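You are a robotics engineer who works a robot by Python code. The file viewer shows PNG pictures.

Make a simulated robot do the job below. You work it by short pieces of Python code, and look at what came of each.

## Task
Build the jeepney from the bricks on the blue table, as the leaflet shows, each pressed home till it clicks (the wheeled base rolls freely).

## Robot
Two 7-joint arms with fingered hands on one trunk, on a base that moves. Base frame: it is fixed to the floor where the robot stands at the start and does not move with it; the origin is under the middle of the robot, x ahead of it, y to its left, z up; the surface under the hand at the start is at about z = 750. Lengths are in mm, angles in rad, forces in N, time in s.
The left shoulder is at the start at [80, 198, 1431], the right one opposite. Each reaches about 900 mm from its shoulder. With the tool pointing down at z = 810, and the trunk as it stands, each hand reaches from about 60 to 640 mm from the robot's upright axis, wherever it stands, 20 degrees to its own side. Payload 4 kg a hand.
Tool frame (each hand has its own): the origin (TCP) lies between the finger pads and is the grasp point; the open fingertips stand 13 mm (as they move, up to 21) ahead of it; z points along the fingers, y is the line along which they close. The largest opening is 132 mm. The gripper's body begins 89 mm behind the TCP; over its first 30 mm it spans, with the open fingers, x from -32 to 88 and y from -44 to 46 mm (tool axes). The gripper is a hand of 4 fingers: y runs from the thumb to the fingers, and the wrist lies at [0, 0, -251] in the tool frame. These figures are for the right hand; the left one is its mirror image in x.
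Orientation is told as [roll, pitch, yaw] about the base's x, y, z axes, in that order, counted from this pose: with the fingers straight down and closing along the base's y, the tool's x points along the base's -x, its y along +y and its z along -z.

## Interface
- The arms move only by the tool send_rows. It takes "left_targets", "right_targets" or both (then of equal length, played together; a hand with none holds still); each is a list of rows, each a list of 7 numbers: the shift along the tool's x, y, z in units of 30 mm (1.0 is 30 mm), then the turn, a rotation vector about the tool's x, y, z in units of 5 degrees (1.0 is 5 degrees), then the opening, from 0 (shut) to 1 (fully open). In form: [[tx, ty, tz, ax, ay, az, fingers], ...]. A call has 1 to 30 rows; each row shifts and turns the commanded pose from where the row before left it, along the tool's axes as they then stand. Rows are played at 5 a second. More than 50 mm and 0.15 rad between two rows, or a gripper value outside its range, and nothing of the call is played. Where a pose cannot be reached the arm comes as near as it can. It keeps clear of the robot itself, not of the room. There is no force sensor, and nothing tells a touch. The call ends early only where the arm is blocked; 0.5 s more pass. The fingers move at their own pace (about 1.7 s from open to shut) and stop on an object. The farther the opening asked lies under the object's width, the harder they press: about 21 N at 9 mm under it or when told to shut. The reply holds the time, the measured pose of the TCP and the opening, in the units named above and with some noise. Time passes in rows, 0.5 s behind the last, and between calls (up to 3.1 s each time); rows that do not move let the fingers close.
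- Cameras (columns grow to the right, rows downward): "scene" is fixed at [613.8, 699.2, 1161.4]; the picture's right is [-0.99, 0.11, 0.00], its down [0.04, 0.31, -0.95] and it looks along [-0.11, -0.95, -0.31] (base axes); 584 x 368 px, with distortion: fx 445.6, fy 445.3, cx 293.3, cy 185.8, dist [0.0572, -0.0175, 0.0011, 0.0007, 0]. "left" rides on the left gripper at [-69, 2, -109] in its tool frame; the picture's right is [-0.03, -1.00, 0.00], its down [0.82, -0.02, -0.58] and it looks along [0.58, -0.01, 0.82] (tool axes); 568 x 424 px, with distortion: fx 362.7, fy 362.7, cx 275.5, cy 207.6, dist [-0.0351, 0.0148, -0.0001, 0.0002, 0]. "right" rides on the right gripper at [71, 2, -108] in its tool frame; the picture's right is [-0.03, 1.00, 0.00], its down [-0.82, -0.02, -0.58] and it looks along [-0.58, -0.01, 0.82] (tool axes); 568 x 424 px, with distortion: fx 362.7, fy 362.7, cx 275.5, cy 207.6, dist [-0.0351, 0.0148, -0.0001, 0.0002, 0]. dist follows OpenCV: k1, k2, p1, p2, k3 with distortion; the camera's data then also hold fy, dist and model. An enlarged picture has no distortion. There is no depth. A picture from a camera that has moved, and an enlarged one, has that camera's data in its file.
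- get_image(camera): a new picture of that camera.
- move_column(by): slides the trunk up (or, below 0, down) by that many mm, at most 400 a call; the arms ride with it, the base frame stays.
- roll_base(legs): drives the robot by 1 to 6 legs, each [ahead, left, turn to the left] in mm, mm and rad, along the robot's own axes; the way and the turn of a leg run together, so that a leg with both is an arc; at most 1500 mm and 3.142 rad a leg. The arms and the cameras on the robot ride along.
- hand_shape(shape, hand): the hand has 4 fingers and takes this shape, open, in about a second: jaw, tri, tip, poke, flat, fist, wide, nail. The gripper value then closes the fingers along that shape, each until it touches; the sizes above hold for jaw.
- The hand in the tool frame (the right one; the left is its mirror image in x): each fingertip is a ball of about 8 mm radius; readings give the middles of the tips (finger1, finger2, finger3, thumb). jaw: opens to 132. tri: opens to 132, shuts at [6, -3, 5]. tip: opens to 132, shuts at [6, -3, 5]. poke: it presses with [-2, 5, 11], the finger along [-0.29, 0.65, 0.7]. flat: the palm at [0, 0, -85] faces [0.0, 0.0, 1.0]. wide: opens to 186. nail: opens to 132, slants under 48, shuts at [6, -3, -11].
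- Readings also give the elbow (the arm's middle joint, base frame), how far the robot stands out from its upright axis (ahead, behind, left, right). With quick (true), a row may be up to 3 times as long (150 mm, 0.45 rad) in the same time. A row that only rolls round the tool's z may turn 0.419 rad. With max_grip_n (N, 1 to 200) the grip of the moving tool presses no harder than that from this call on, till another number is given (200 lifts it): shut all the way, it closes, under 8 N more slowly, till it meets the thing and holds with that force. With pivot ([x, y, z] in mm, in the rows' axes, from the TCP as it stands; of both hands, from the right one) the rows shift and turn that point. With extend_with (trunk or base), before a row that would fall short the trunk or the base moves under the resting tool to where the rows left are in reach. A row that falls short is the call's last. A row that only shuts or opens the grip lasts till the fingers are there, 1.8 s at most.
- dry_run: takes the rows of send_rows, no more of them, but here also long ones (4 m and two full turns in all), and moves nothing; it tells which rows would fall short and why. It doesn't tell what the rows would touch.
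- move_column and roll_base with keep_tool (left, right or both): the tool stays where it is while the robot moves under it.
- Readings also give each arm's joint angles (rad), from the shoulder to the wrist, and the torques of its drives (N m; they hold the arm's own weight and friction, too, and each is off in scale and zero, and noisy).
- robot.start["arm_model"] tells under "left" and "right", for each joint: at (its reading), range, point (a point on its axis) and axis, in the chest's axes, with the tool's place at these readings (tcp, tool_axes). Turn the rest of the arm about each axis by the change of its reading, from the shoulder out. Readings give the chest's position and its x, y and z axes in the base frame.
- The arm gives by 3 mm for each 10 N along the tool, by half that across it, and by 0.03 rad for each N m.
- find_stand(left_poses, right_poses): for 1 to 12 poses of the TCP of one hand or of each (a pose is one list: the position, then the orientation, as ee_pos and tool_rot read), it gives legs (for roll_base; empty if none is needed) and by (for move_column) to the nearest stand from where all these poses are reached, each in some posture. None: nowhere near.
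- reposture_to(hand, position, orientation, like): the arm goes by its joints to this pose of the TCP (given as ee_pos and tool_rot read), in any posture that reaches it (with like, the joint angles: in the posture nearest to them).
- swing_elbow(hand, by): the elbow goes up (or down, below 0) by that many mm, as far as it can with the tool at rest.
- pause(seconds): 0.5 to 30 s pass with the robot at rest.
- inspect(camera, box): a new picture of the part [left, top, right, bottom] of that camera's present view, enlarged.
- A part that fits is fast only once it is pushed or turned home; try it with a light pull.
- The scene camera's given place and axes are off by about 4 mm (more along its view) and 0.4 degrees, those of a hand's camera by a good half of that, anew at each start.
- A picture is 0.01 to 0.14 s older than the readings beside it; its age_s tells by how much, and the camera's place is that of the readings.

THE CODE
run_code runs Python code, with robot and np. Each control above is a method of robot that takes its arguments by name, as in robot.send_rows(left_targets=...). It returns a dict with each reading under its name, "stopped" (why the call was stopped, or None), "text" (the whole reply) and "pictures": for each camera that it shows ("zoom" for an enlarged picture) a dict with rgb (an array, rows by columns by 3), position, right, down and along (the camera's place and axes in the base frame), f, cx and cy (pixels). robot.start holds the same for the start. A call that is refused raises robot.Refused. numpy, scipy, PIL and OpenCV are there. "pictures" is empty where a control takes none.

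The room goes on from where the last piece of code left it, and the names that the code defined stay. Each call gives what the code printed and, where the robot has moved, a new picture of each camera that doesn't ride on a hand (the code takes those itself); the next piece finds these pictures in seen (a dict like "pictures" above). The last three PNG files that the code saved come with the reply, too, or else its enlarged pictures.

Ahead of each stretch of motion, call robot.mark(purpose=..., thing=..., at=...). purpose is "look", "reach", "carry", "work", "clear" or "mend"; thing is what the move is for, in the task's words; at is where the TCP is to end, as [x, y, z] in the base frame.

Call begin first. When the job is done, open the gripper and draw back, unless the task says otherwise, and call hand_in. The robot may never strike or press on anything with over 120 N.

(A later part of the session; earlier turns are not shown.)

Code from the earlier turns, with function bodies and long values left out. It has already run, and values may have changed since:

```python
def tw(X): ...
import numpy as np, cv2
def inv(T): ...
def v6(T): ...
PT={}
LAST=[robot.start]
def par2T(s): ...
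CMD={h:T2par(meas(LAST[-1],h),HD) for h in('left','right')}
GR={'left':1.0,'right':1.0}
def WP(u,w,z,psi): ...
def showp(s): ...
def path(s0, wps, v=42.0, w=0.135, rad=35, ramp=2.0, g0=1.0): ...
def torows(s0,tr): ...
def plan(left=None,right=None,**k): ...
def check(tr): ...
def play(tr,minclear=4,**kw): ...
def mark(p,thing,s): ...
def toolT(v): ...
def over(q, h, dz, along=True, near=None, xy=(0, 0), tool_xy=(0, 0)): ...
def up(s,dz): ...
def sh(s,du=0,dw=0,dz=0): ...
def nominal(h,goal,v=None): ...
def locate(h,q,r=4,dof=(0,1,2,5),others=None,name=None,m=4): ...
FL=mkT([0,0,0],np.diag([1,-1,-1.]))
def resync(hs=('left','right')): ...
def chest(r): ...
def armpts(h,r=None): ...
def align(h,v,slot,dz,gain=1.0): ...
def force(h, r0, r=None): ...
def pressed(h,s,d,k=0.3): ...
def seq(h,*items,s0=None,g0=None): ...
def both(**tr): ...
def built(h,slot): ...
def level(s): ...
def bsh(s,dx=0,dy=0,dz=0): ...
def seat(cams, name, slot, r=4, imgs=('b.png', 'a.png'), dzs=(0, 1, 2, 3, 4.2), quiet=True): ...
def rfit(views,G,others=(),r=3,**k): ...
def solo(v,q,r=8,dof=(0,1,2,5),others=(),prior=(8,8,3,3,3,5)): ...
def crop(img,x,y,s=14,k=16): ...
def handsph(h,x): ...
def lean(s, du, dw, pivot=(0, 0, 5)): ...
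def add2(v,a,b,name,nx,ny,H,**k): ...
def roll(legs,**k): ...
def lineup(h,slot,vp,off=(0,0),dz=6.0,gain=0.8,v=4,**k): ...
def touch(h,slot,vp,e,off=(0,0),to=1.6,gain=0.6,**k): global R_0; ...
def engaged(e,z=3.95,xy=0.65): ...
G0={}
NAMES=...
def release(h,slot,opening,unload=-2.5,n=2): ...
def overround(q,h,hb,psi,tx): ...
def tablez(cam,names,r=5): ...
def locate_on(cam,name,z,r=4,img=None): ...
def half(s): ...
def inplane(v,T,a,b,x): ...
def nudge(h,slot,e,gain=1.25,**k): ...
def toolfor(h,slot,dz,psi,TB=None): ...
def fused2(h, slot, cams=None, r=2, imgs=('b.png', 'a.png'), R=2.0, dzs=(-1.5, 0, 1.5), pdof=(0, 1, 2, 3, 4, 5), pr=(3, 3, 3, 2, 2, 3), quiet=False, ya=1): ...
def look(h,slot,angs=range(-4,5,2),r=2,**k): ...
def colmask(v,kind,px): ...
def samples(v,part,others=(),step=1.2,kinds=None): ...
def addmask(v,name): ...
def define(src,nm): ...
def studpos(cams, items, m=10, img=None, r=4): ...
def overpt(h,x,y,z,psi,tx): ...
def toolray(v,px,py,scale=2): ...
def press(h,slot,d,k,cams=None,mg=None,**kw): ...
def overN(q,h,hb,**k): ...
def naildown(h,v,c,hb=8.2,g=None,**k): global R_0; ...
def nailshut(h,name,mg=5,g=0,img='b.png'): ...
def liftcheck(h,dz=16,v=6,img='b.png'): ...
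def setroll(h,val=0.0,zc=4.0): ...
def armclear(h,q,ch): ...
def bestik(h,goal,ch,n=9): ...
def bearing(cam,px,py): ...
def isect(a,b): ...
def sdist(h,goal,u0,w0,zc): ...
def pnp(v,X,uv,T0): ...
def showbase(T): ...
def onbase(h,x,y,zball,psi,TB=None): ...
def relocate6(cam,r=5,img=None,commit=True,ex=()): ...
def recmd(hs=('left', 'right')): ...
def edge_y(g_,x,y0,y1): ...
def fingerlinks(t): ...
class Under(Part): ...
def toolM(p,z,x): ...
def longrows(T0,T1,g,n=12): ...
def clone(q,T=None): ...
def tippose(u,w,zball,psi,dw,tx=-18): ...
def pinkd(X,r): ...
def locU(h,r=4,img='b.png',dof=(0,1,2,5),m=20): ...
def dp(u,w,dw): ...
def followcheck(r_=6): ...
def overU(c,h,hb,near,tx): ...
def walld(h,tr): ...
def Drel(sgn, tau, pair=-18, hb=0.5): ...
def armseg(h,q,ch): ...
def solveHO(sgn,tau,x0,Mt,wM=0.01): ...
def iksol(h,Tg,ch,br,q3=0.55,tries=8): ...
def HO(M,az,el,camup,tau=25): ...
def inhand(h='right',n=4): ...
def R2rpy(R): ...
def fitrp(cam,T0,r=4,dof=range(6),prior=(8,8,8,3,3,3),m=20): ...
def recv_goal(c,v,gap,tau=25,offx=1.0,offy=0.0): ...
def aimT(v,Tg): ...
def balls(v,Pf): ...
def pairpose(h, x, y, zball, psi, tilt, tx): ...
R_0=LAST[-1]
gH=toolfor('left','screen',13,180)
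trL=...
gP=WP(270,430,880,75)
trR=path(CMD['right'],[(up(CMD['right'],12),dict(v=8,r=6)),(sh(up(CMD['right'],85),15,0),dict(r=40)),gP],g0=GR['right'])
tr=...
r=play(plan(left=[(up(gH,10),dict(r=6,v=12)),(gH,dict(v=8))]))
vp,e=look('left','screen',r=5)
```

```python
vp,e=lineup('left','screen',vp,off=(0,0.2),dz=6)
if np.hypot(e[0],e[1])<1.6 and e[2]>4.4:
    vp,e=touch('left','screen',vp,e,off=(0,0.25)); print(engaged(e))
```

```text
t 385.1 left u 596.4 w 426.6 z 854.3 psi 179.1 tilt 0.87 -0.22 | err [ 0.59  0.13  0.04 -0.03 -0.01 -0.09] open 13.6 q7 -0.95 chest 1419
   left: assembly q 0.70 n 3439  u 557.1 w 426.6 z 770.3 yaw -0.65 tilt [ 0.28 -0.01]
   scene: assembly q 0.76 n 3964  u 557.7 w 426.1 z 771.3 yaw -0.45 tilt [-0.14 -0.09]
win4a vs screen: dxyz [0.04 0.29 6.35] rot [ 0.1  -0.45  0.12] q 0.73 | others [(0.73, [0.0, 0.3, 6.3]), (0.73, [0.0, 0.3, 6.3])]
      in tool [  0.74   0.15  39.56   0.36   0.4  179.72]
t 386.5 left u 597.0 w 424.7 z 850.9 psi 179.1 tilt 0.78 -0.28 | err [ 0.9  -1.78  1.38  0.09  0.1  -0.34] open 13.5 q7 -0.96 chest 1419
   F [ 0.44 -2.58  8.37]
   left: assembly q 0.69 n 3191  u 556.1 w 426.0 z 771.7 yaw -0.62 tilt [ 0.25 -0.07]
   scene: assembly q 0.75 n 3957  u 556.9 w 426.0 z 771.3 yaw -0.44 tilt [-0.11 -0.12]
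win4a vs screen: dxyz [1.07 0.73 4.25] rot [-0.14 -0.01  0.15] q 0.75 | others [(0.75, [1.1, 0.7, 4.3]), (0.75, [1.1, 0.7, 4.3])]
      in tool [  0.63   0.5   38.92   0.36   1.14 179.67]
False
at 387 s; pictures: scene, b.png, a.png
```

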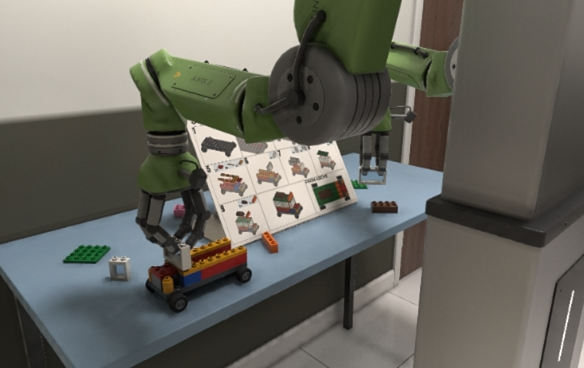

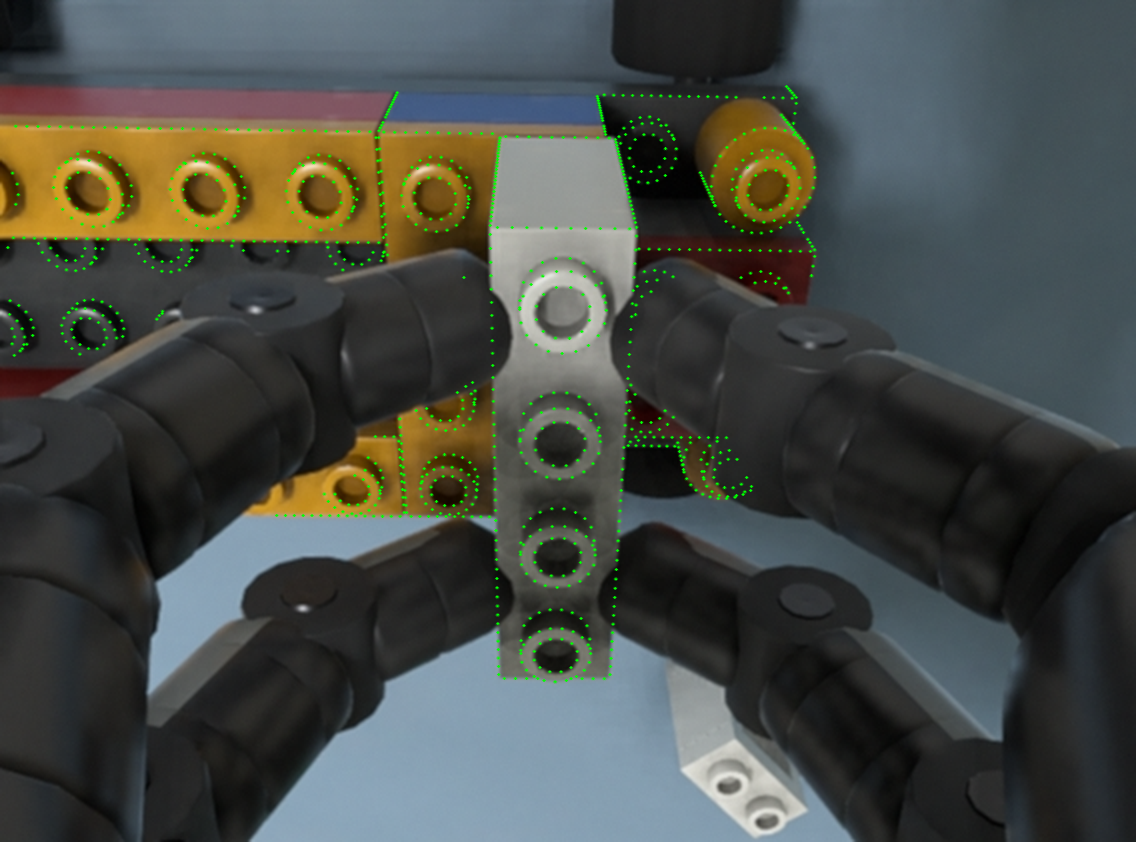

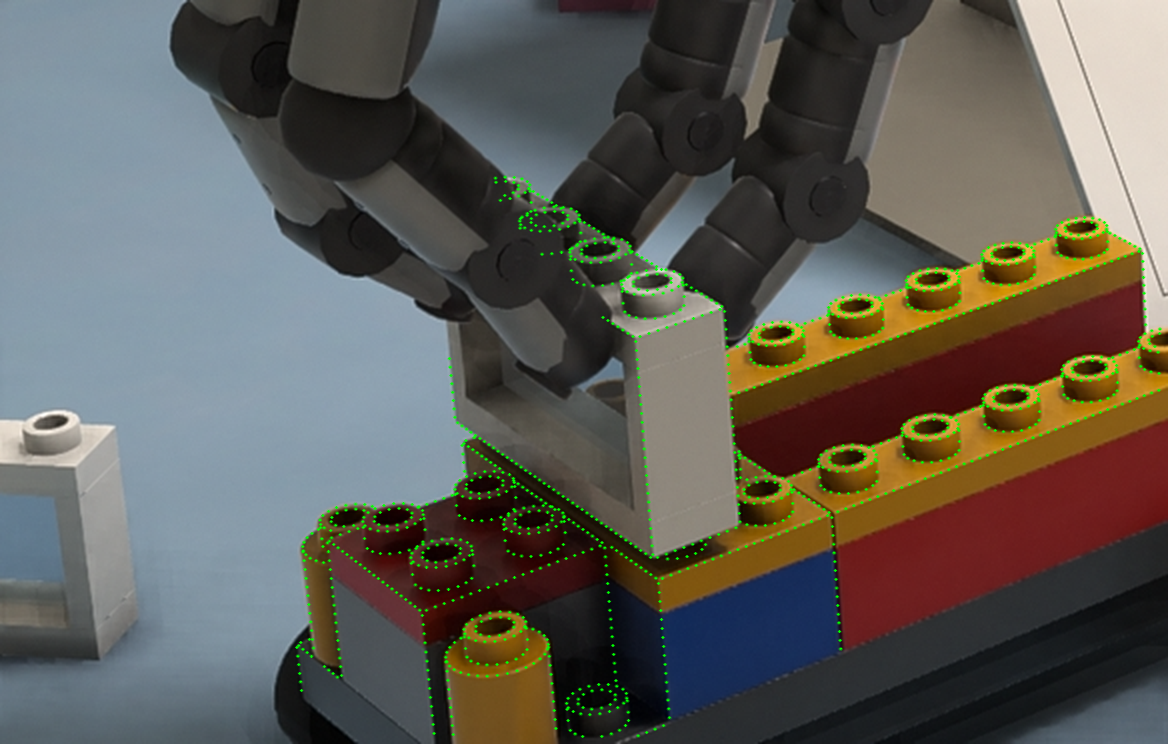

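```python
def retry(h,slot,e,lift=2.9,gain=1.0,to=0.0,**k):
    s=bsh(CMD[h],-gain*e[0],-gain*e[1]); G0[h]=G0[h]+(s-CMD[h])
    play(plan(**{h:[(up(CMD[h],lift),dict(v=2,r=0)),(up(s,lift),dict(v=0.8,r=0)),(up(s,to),dict(v=1.3))]})); print('   F',force(h,R_0)); return look(h,slot,**k)
vp,e=retry('left','screen',e,lift=3.2); print(engaged(e))
```

```text
t 388.5 left u 595.5 w 427.1 z 851.6 psi 179.0 tilt 0.78 -0.28 | err [ 0.52 -0.08  2.09  0.03  0.1  -0.34] open 14.0 q7 -0.96 chest 1419
   F [-0.26 -0.56  4.03]
   left: assembly q 0.70 n 3279  u 555.2 w 426.0 z 772.7 yaw -0.54 tilt [ 0.35 -0.03]
   scene: assembly q 0.75 n 3926  u 555.6 w 426.0 z 771.3 yaw -0.46 tilt [-0.11 -0.11]
win4a vs screen: dxyz [ 0.98 -0.13  4.33] rot [-0.08 -0.08  0.33] q 0.75 | others [(0.75, [1.0, -0.1, 4.3]), (0.75, [1.0, -0.1, 4.3])]
      in tool [  0.64   0.53  39.03   0.29   1.02 179.51]
False
at 389 s; pictures: scene, b.png, a.png
```

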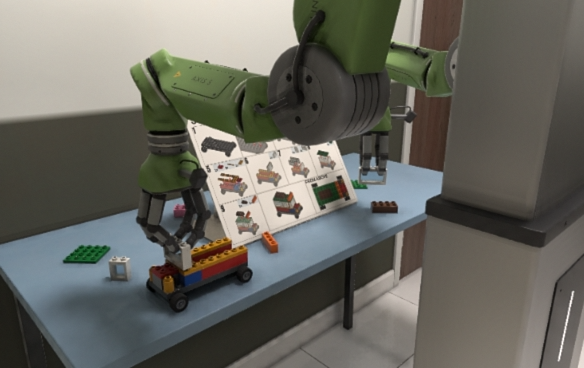

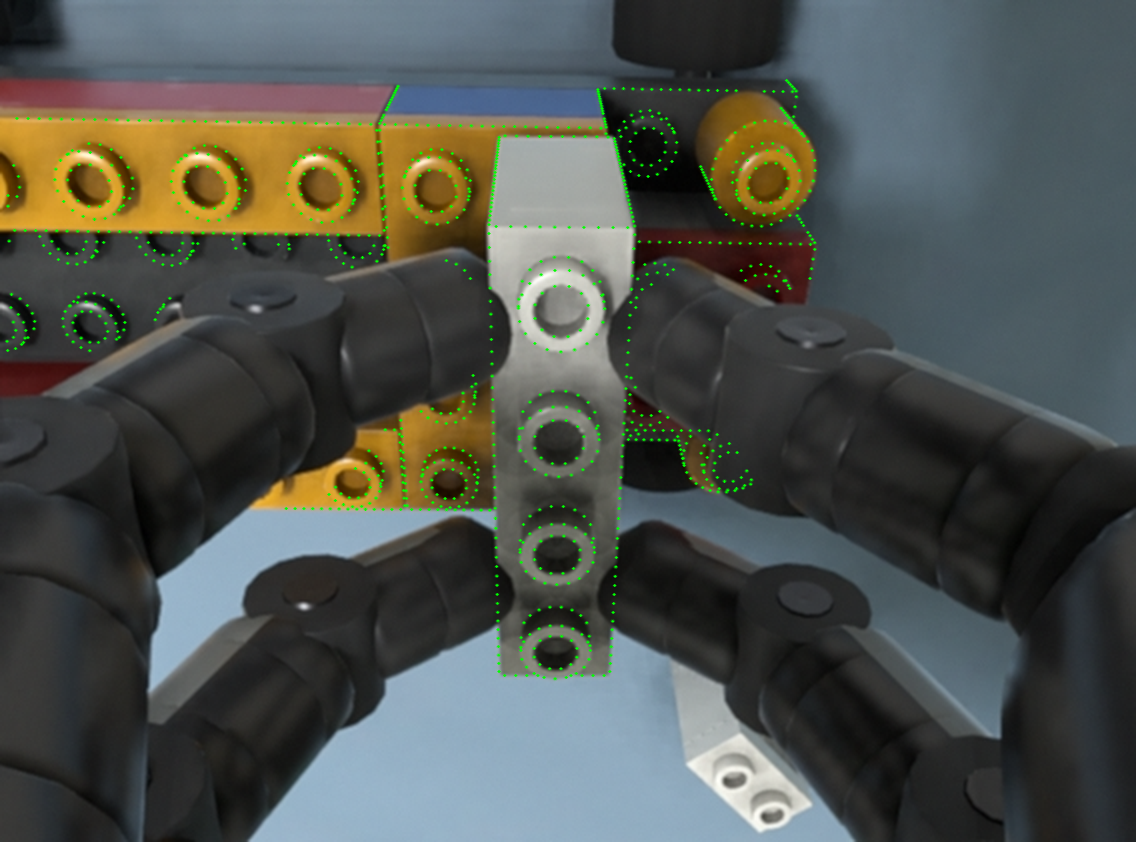

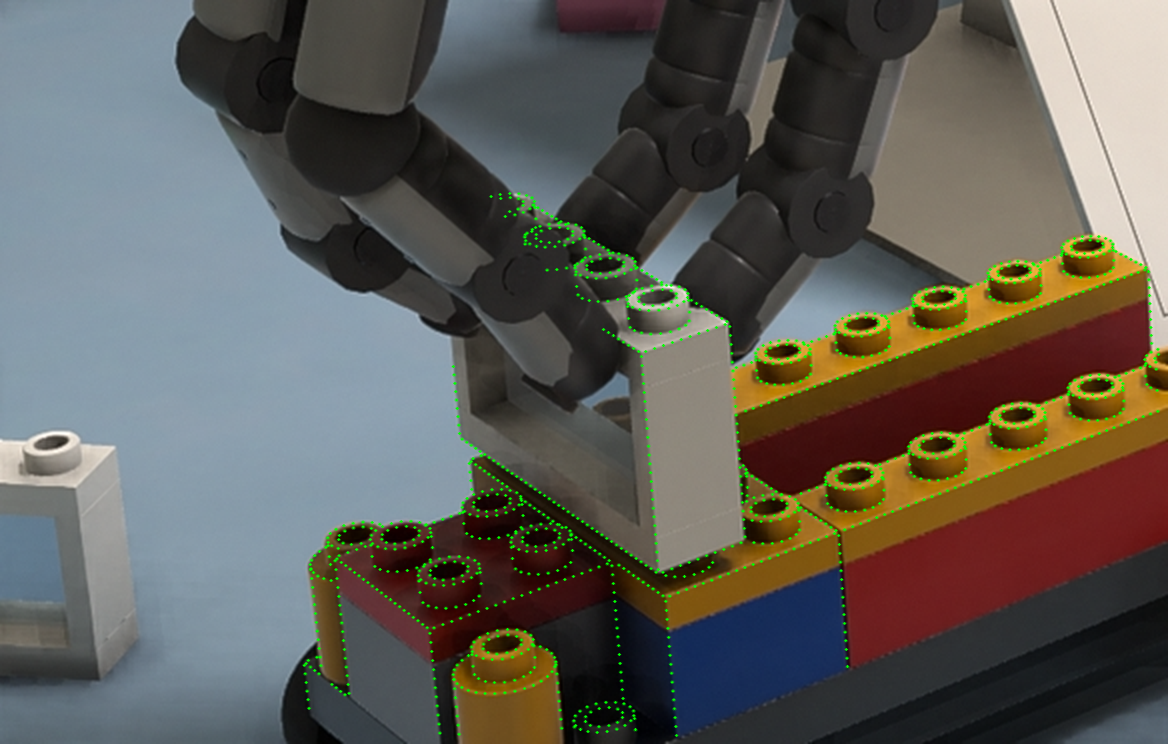

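```python
s=bsh(CMD['left'],-0.9,0.1); G0['left']=G0['left']+(s-CMD['left'])
play(plan(left=[(up(CMD['left'],4.8),dict(v=2.5,r=0)),(up(s,4.8),dict(v=0.8))])); vp,e=look('left','screen')
```

```text
t 389.8 left u 592.2 w 426.1 z 854.0 psi 179.0 tilt 0.87 -0.22 | err [-1.85 -0.95 -0.31  0.03  0.2  -0.28] open 14.0 q7 -0.95 chest 1419
   left: assembly q 0.71 n 3368  u 554.1 w 426.4 z 772.2 yaw -0.72 tilt [0.42 0.03]
   scene: assembly q 0.76 n 3944  u 555.8 w 426.0 z 771.3 yaw -0.47 tilt [-0.11 -0.1 ]
win4a vs screen: dxyz [0.74 0.03 5.53] rot [ 0.1  -0.71  0.31] q 0.76 | others [(0.76, [0.7, 0.0, 5.5]), (0.76, [0.7, 0.0, 5.5])]
      in tool [  0.63   0.16  39.37   0.12  -0.01 179.53]
at 390 s; pictures: scene, b.png, a.png
```

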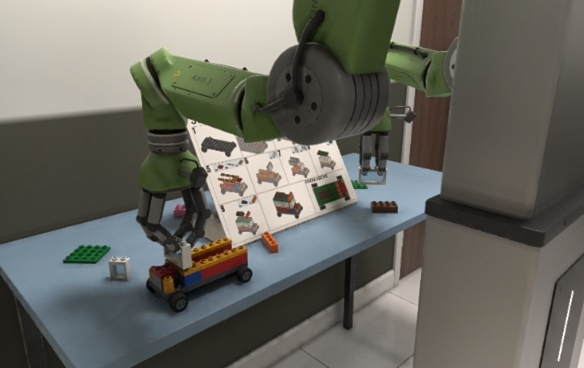

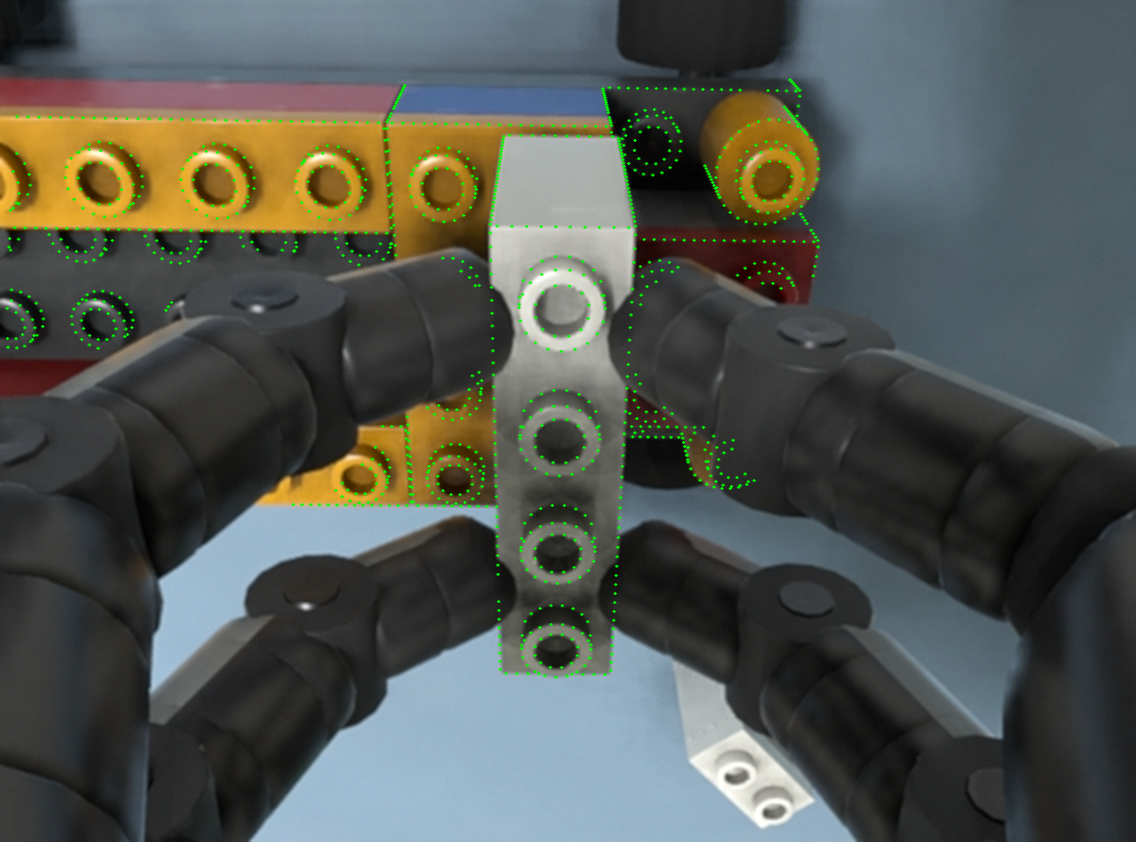

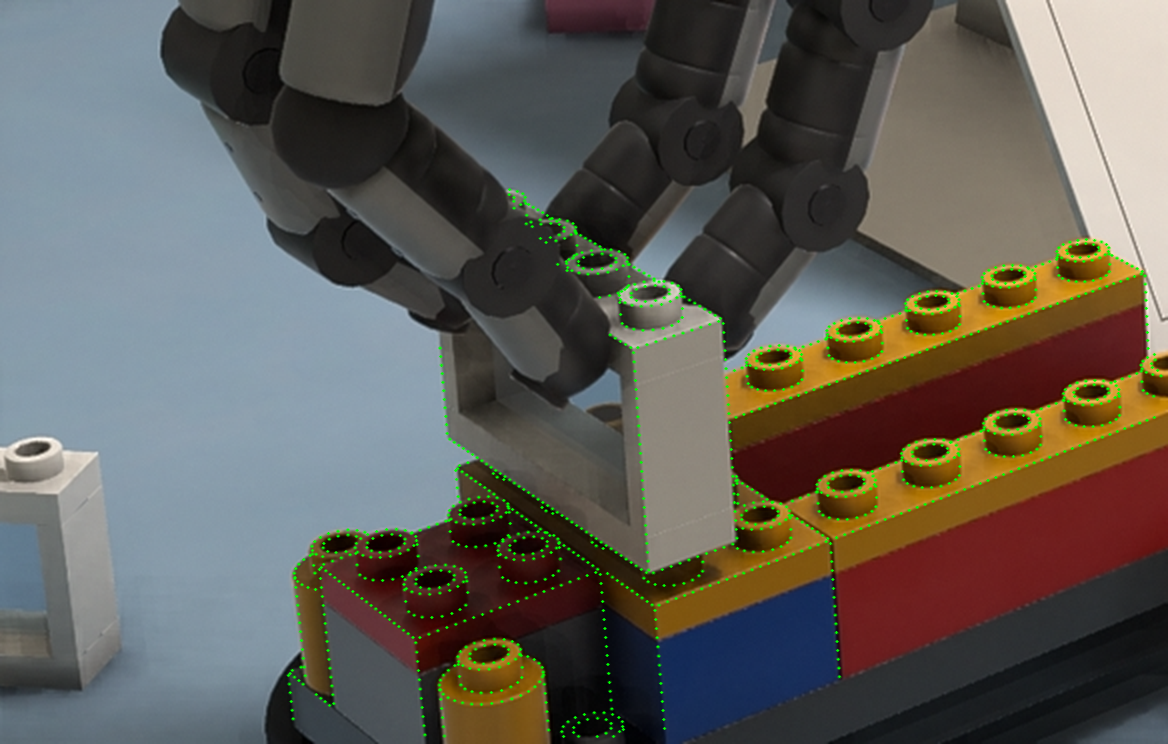

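```python
g=bsh(align('left',vp,'screen',5.5,1.0),-0.25,-0.1); print(tw(g[:3]-CMD['left'][:3]),np.degrees(g[3:]-CMD['left'][3:]))
R_0=LAST[-1]; g0=up(g,-5.5); G0['left']=g0
play(plan(left=[(g,dict(v=0.7,r=0)),(up(g0,2.0),dict(v=1.2))])); print(force('left',R_0)); vp,e=look('left','screen'); print(engaged(e))
```

```text
[-0.5   0.06 -0.03] [-0.31 -0.5   0.51]
t 391.2 left u 591.4 w 426.0 z 851.6 psi 178.8 tilt 0.00 0.29 | err [-2.15 -1.11  0.81  0.06 -0.16 -0.29] open 14.0 q7 -0.98 chest 1419
[0.55 0.91 1.84]
   left: assembly q 0.70 n 3358  u 555.5 w 426.2 z 770.6 yaw -0.57 tilt [ 0.35 -0.  ]
   scene: assembly q 0.75 n 3942  u 555.7 w 426.1 z 771.3 yaw -0.48 tilt [-0.12 -0.09]
win4a vs screen: dxyz [-1.22  0.12  4.32] rot [-0.1  -0.15 -0.16] q 0.78 | others [(0.78, [-1.2, 0.1, 4.3]), (0.78, [-1.2, 0.1, 4.3])]
      in tool [  0.54  -0.05  39.12  -0.1   -0.64 179.52]
False
at 391 s; pictures: scene, b.png, a.png
```

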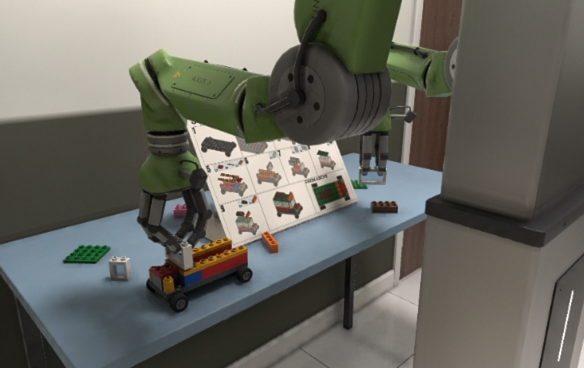

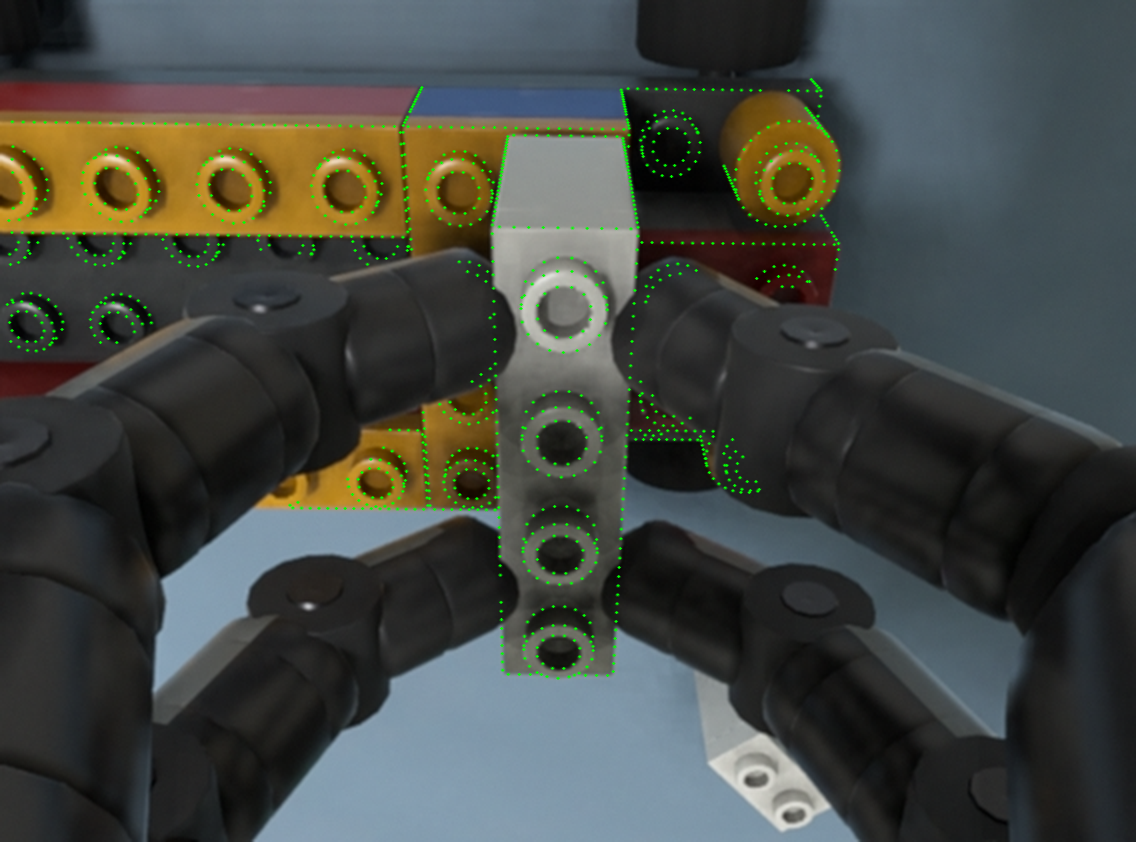

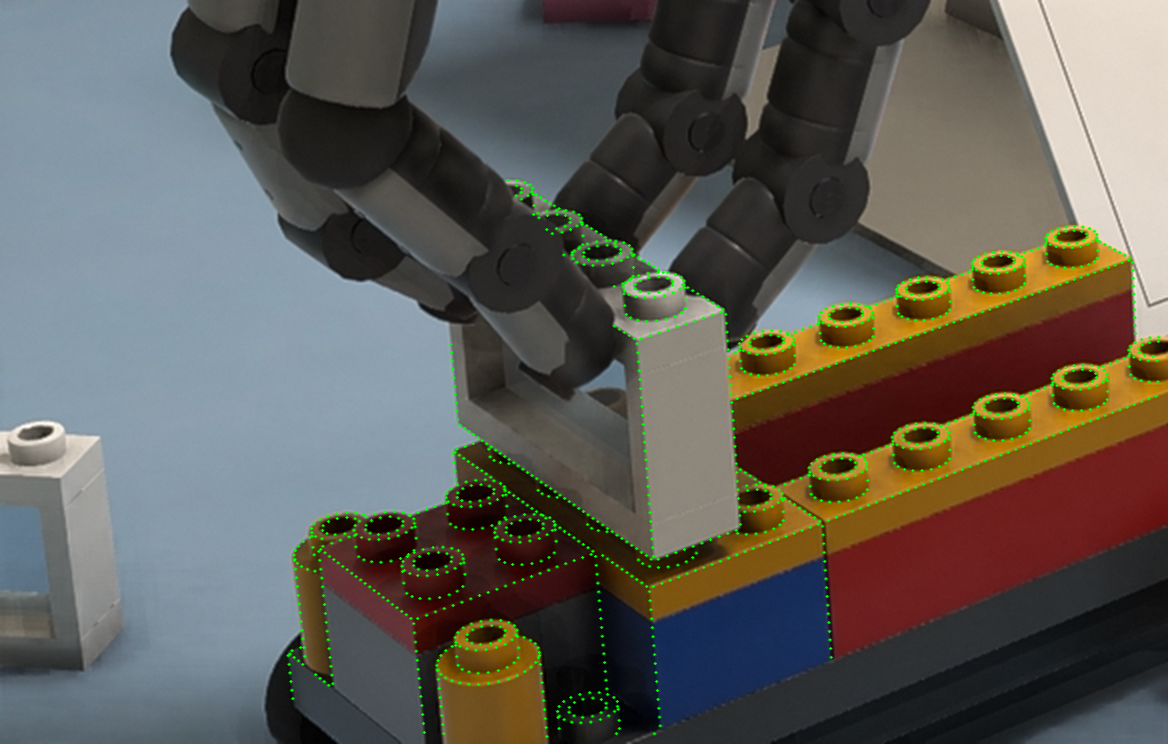

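```python
def retry(h,slot,e,lift=4.6,gain=1.0,to=0.0,**k):
    s=bsh(CMD[h],-gain*e[0],-gain*e[1]); G0[h]=G0[h]+(s-CMD[h])
    play(plan(**{h:[(up(CMD[h],lift),dict(v=2.5,r=0)),(up(s,lift+0.6),dict(v=1.0,r=0)),(up(s,to),dict(v=1.5))]})); print('   F',force(h,R_0)); return look(h,slot,**k)
vp,e=retry('left','screen',e,gain=1.05,to=-0.3); print(engaged(e))
```

```text
t 393.4 left u 593.3 w 425.1 z 850.6 psi 178.8 tilt 0.03 0.45 | err [-1.56 -2.22  0.11  0.06 -0.14 -0.13] open 14.0 q7 -0.98 chest 1419
   F [-0.18 -1.09  1.38]
   left: assembly q 0.70 n 3384  u 555.7 w 427.3 z 771.2 yaw -0.60 tilt [ 0.28 -0.07]
   scene: assembly q 0.75 n 3918  u 556.0 w 426.1 z 771.3 yaw -0.48 tilt [-0.12 -0.11]
win4a vs screen: dxyz [-0.1  -0.04  3.57] rot [ 0.08  0.18 -0.09] q 0.77 | others [(0.77, [-0.1, -0.0, 3.6]), (0.77, [-0.1, -0.0, 3.6])]
      in tool [  0.4    0.13  39.29  -0.34  -0.11 179.49]
True
at 393 s; pictures: scene, b.png, a.png
```

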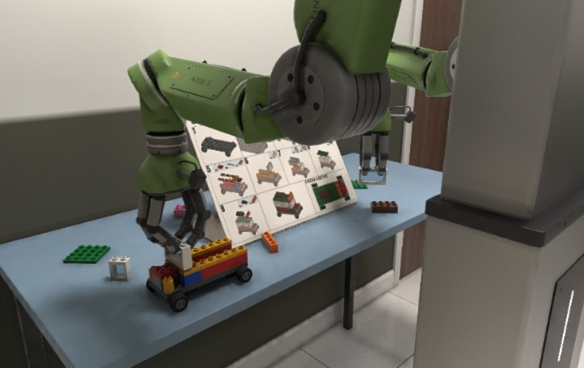

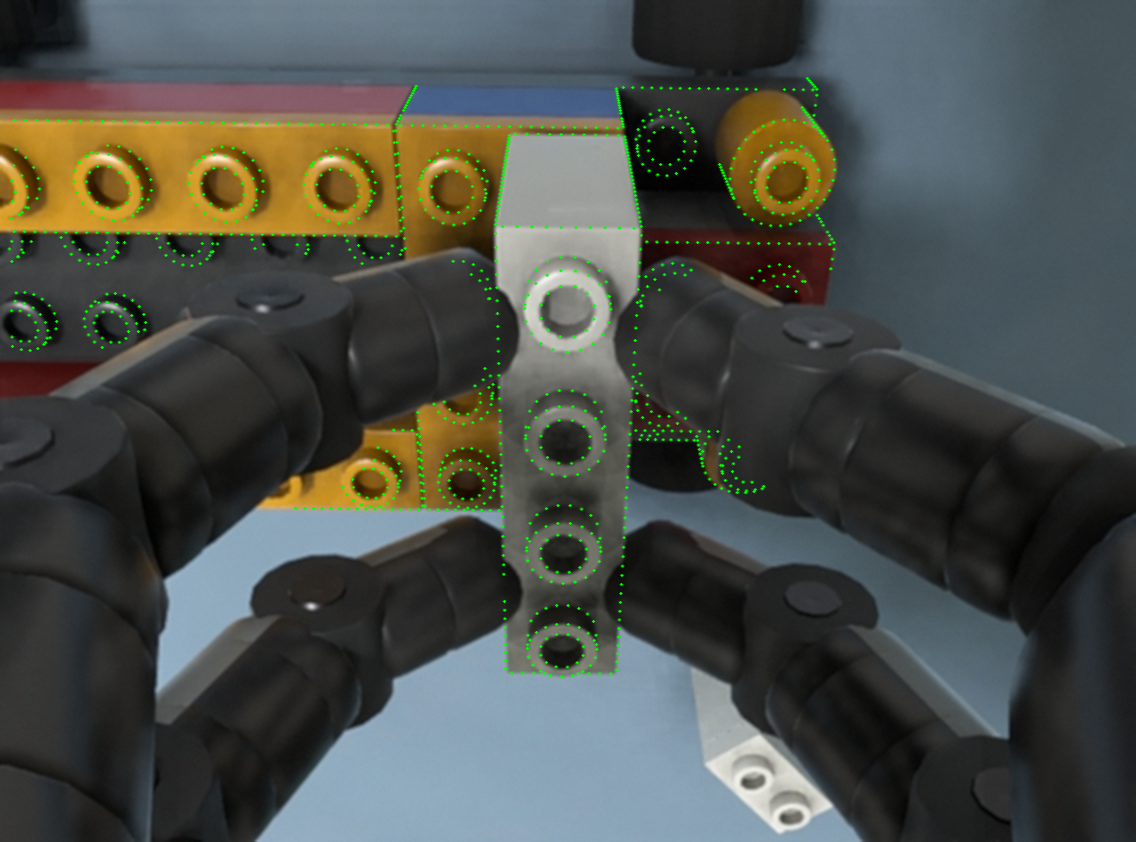

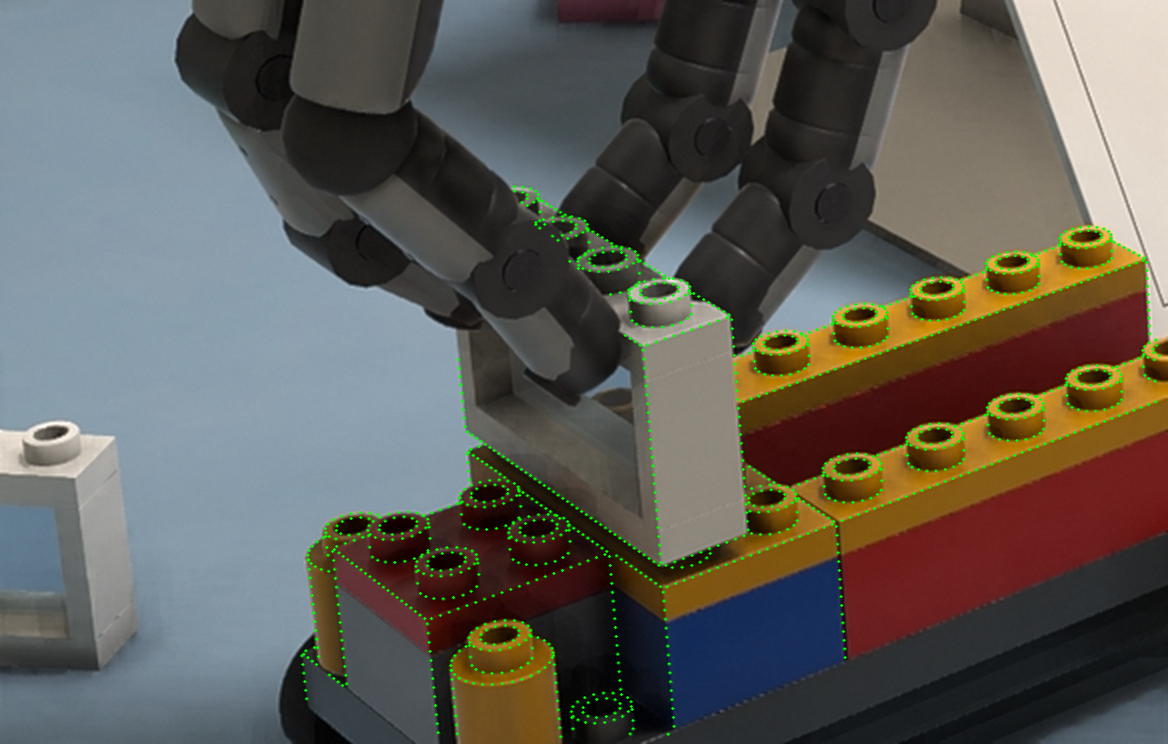

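```python
vp,e=press('left','screen',16,0.13)
```

```text
t 395.0 left u 594.7 w 425.7 z 846.6 psi 178.6 tilt -0.41 -0.01 | err [-0.03  0.52 10.41 -0.06 -0.58 -0.59] open 15.2 q7 -1.01 chest 1420
   F [-0.32 -2.06 22.76] [[-18.7, 13.5, 4.2], [18.6, 11.4, 4.1], [17.8, -13.9, 3.5], [-17.5, -12.5, 4.1]]
   left: assembly q 0.68 n 3282  u 555.8 w 427.2 z 770.1 yaw -0.63 tilt [ 0.3 -0. ]
   scene: assembly q 0.74 n 3889  u 556.4 w 426.1 z 771.3 yaw -0.48 tilt [-0.1  -0.11]
win4a in screen: dxyz [-0.1   0.04  0.1 ] rot [-0.13 -0.13 -0.11] q 0.76 corner gaps [0.01 0.05 0.15 0.19]
      in tool [  0.08  -0.06  37.5   -0.94  -0.42 179.55]
at 395 s; pictures: scene, b.png, a.png
```

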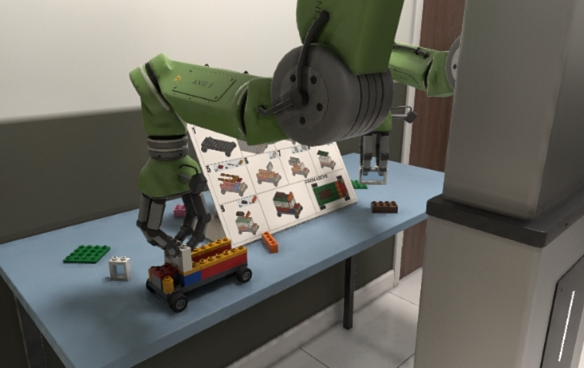

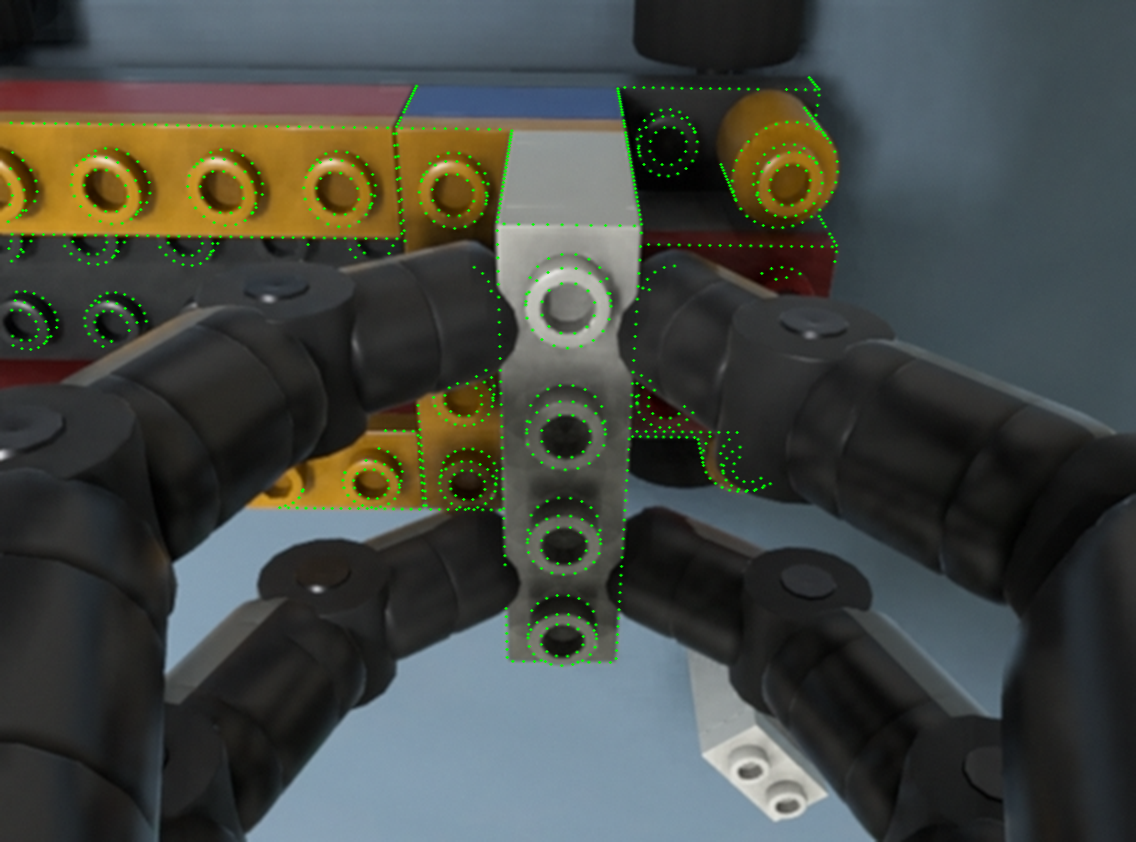

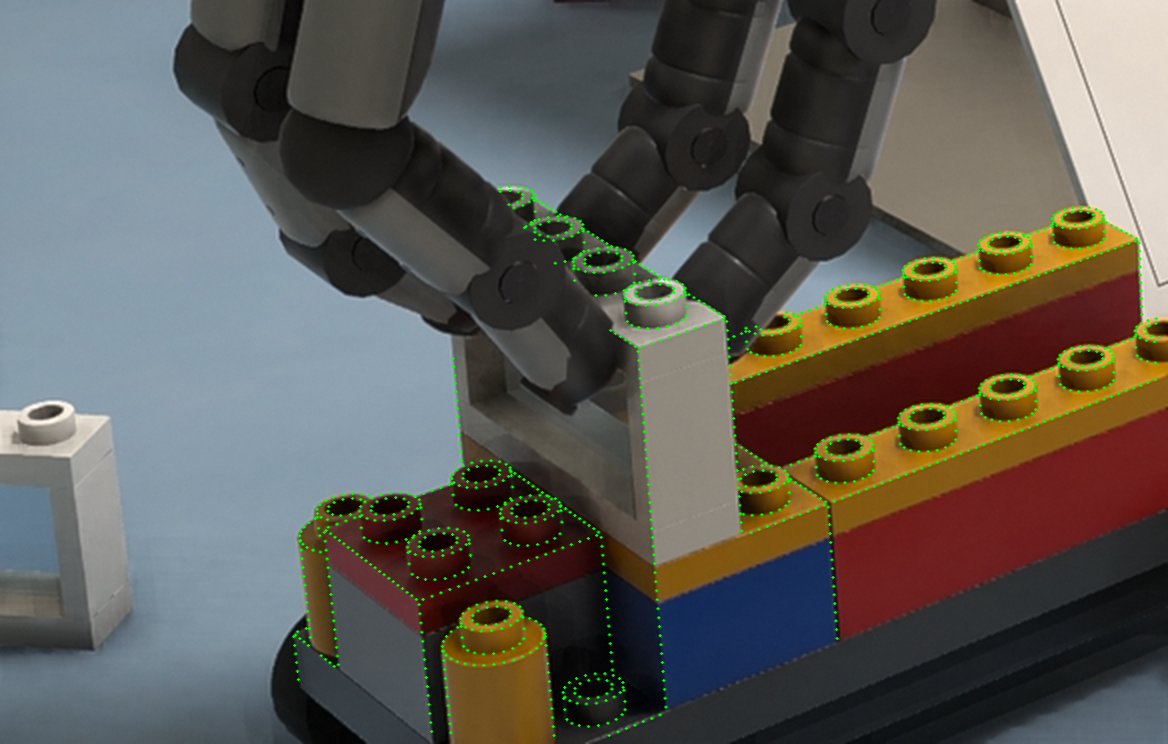

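```python
def letgo(h,slot,opening=34,unload=-1.5,rise=22,n=3,off=(0,0)):
    a=up(G0[h],unload); built(h,slot); b=bsh(up(a,rise),*off); mark('clear',NAMES[slot],b)
    r=play(both(**{h:seq(h,('move',[(a,dict(v=6))]),('grip',opening,n),('move',[(b,dict(v=9))]))})); print(r[h+'_fingertips'])
    T0=PT['base'].T.copy(); relocate6('scene',r=3,img='a.png',commit=False); v=relocate6(h,r=3,img='b.png'); d=v6(inv(T0)@PT['base'].T); print('   moved',d); return d
d=letgo('left','screen')
```

```text
t 398.7 left u 594.9 w 426.1 z 868.8 psi 178.7 tilt -0.07 0.30 | err [ 0.01 -1.16 -0.49  0.   -0.24 -0.27] open 34.8 q7 -0.95 chest 1419
[[-18.9, 24.4, 5.2], [18.3, 24.9, 4.2], [17.7, -24.9, 4.7], [-17.8, -24.5, 4.8]]
scene q 0.74 2447 u 556.8 w 425.6 z 771.5 yaw -0.37 tilt [-0.17 -0.15]
left q 0.76 2848 u 554.8 w 426.7 z 772.9 yaw -0.58 tilt [ 0.11 -0.24]
   moved [-1.02  0.56  2.8  -0.19 -0.24  0.05]
at 399 s; pictures: scene, a.png, b.png
```

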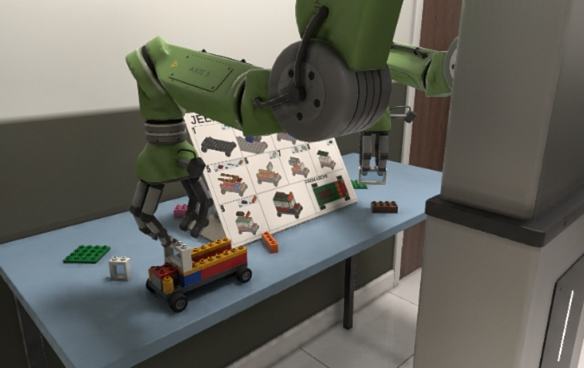

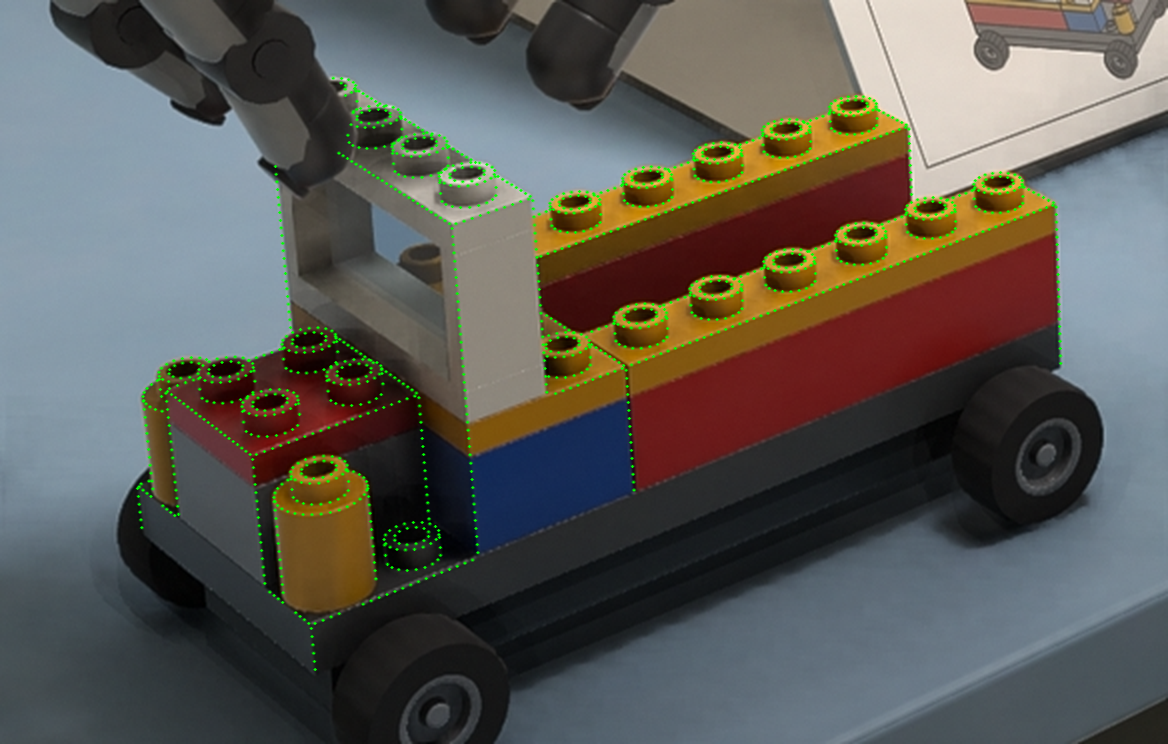

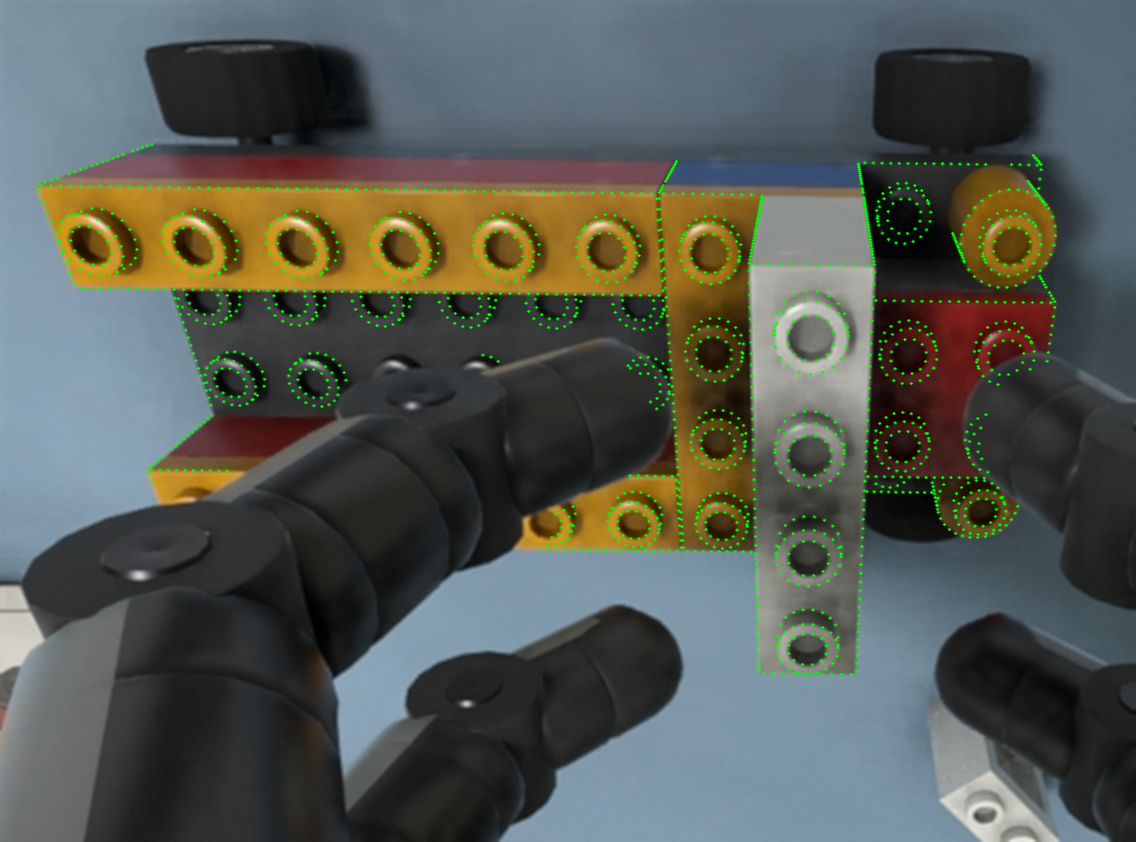

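```python
gW=up(over(PT['win2a'],'left',34,near=220),20); print(showp(gW))
tr=plan(left=[(sh(up(CMD['left'],12),10,35),dict(r=20)),(up(gW,30),dict(r=25)),(gW,dict(v=14))]); check(tr)
mark('reach',NAMES['w2F'],gW); r=play(tr)
vl,cl=locate('left',PT['win2a'],r=5,name='c.png',m=15); PT['win2a'].T=cl.T.copy()
gLg=nominal('left',over(cl,'left',34),vl)
r=play(plan(left=[(up(gLg,8),dict(v=7,r=4)),(gLg,dict(v=4,g=28/132))]))
vl,cl=locate('left',PT['win2a'],r=2,name='c.png',m=20); print(v6(inv(toolT(vl))@cl.T@FL),r['left_fingertips'])
```

```text
u 643.9 w 550.0 z 807.1 psi 219.8 tilt 0.00 0.00
left 10 rows; clearance leaflet/other hand (np.float64(136.3), np.float64(395.2))
every row is in reach
left fingertips at the last pose, as now bent (base frame): [[822.0, -70.0, 801.0], [857.0, -78.0, 801.0], [868.0, -30.0, 801.0], [833.0, -21.0, 801.0]]
t 400.9 left u 644.0 w 548.3 z 806.3 psi 219.6 tilt 0.19 0.07 | err [ 0.11 -1.77 -0.77 -0.19  0.19  0.07] open 34.8 q7 -0.48 chest 1420
left win2a   u 643.6 w 549.4 z 749.3  yaw(vs u) 129.9 n 317 inl 0.87 rms 0.26 | in tool [-1.54  0.3  55.68]
t 402.8 left u 643.2 w 547.7 z 790.1 psi 219.6 tilt 0.19 0.07 | err [ 0.5  -1.21 -0.3  -0.28  0.19  0.07] open 27.3 q7 -0.50 chest 1420
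left win2a   u 643.8 w 549.3 z 749.0  yaw(vs u) 130.0 n 317 inl 0.9 rms 0.24 | in tool [ 0.24  0.34 39.38]
[  0.24   0.34  39.38   0.2    0.14 179.84] [[-18.3, 21.7, 4.8], [18.1, 22.0, 6.0], [18.2, -21.8, 5.1], [-18.9, -21.3, 5.7]]
at 403 s; pictures: scene, c.png
```

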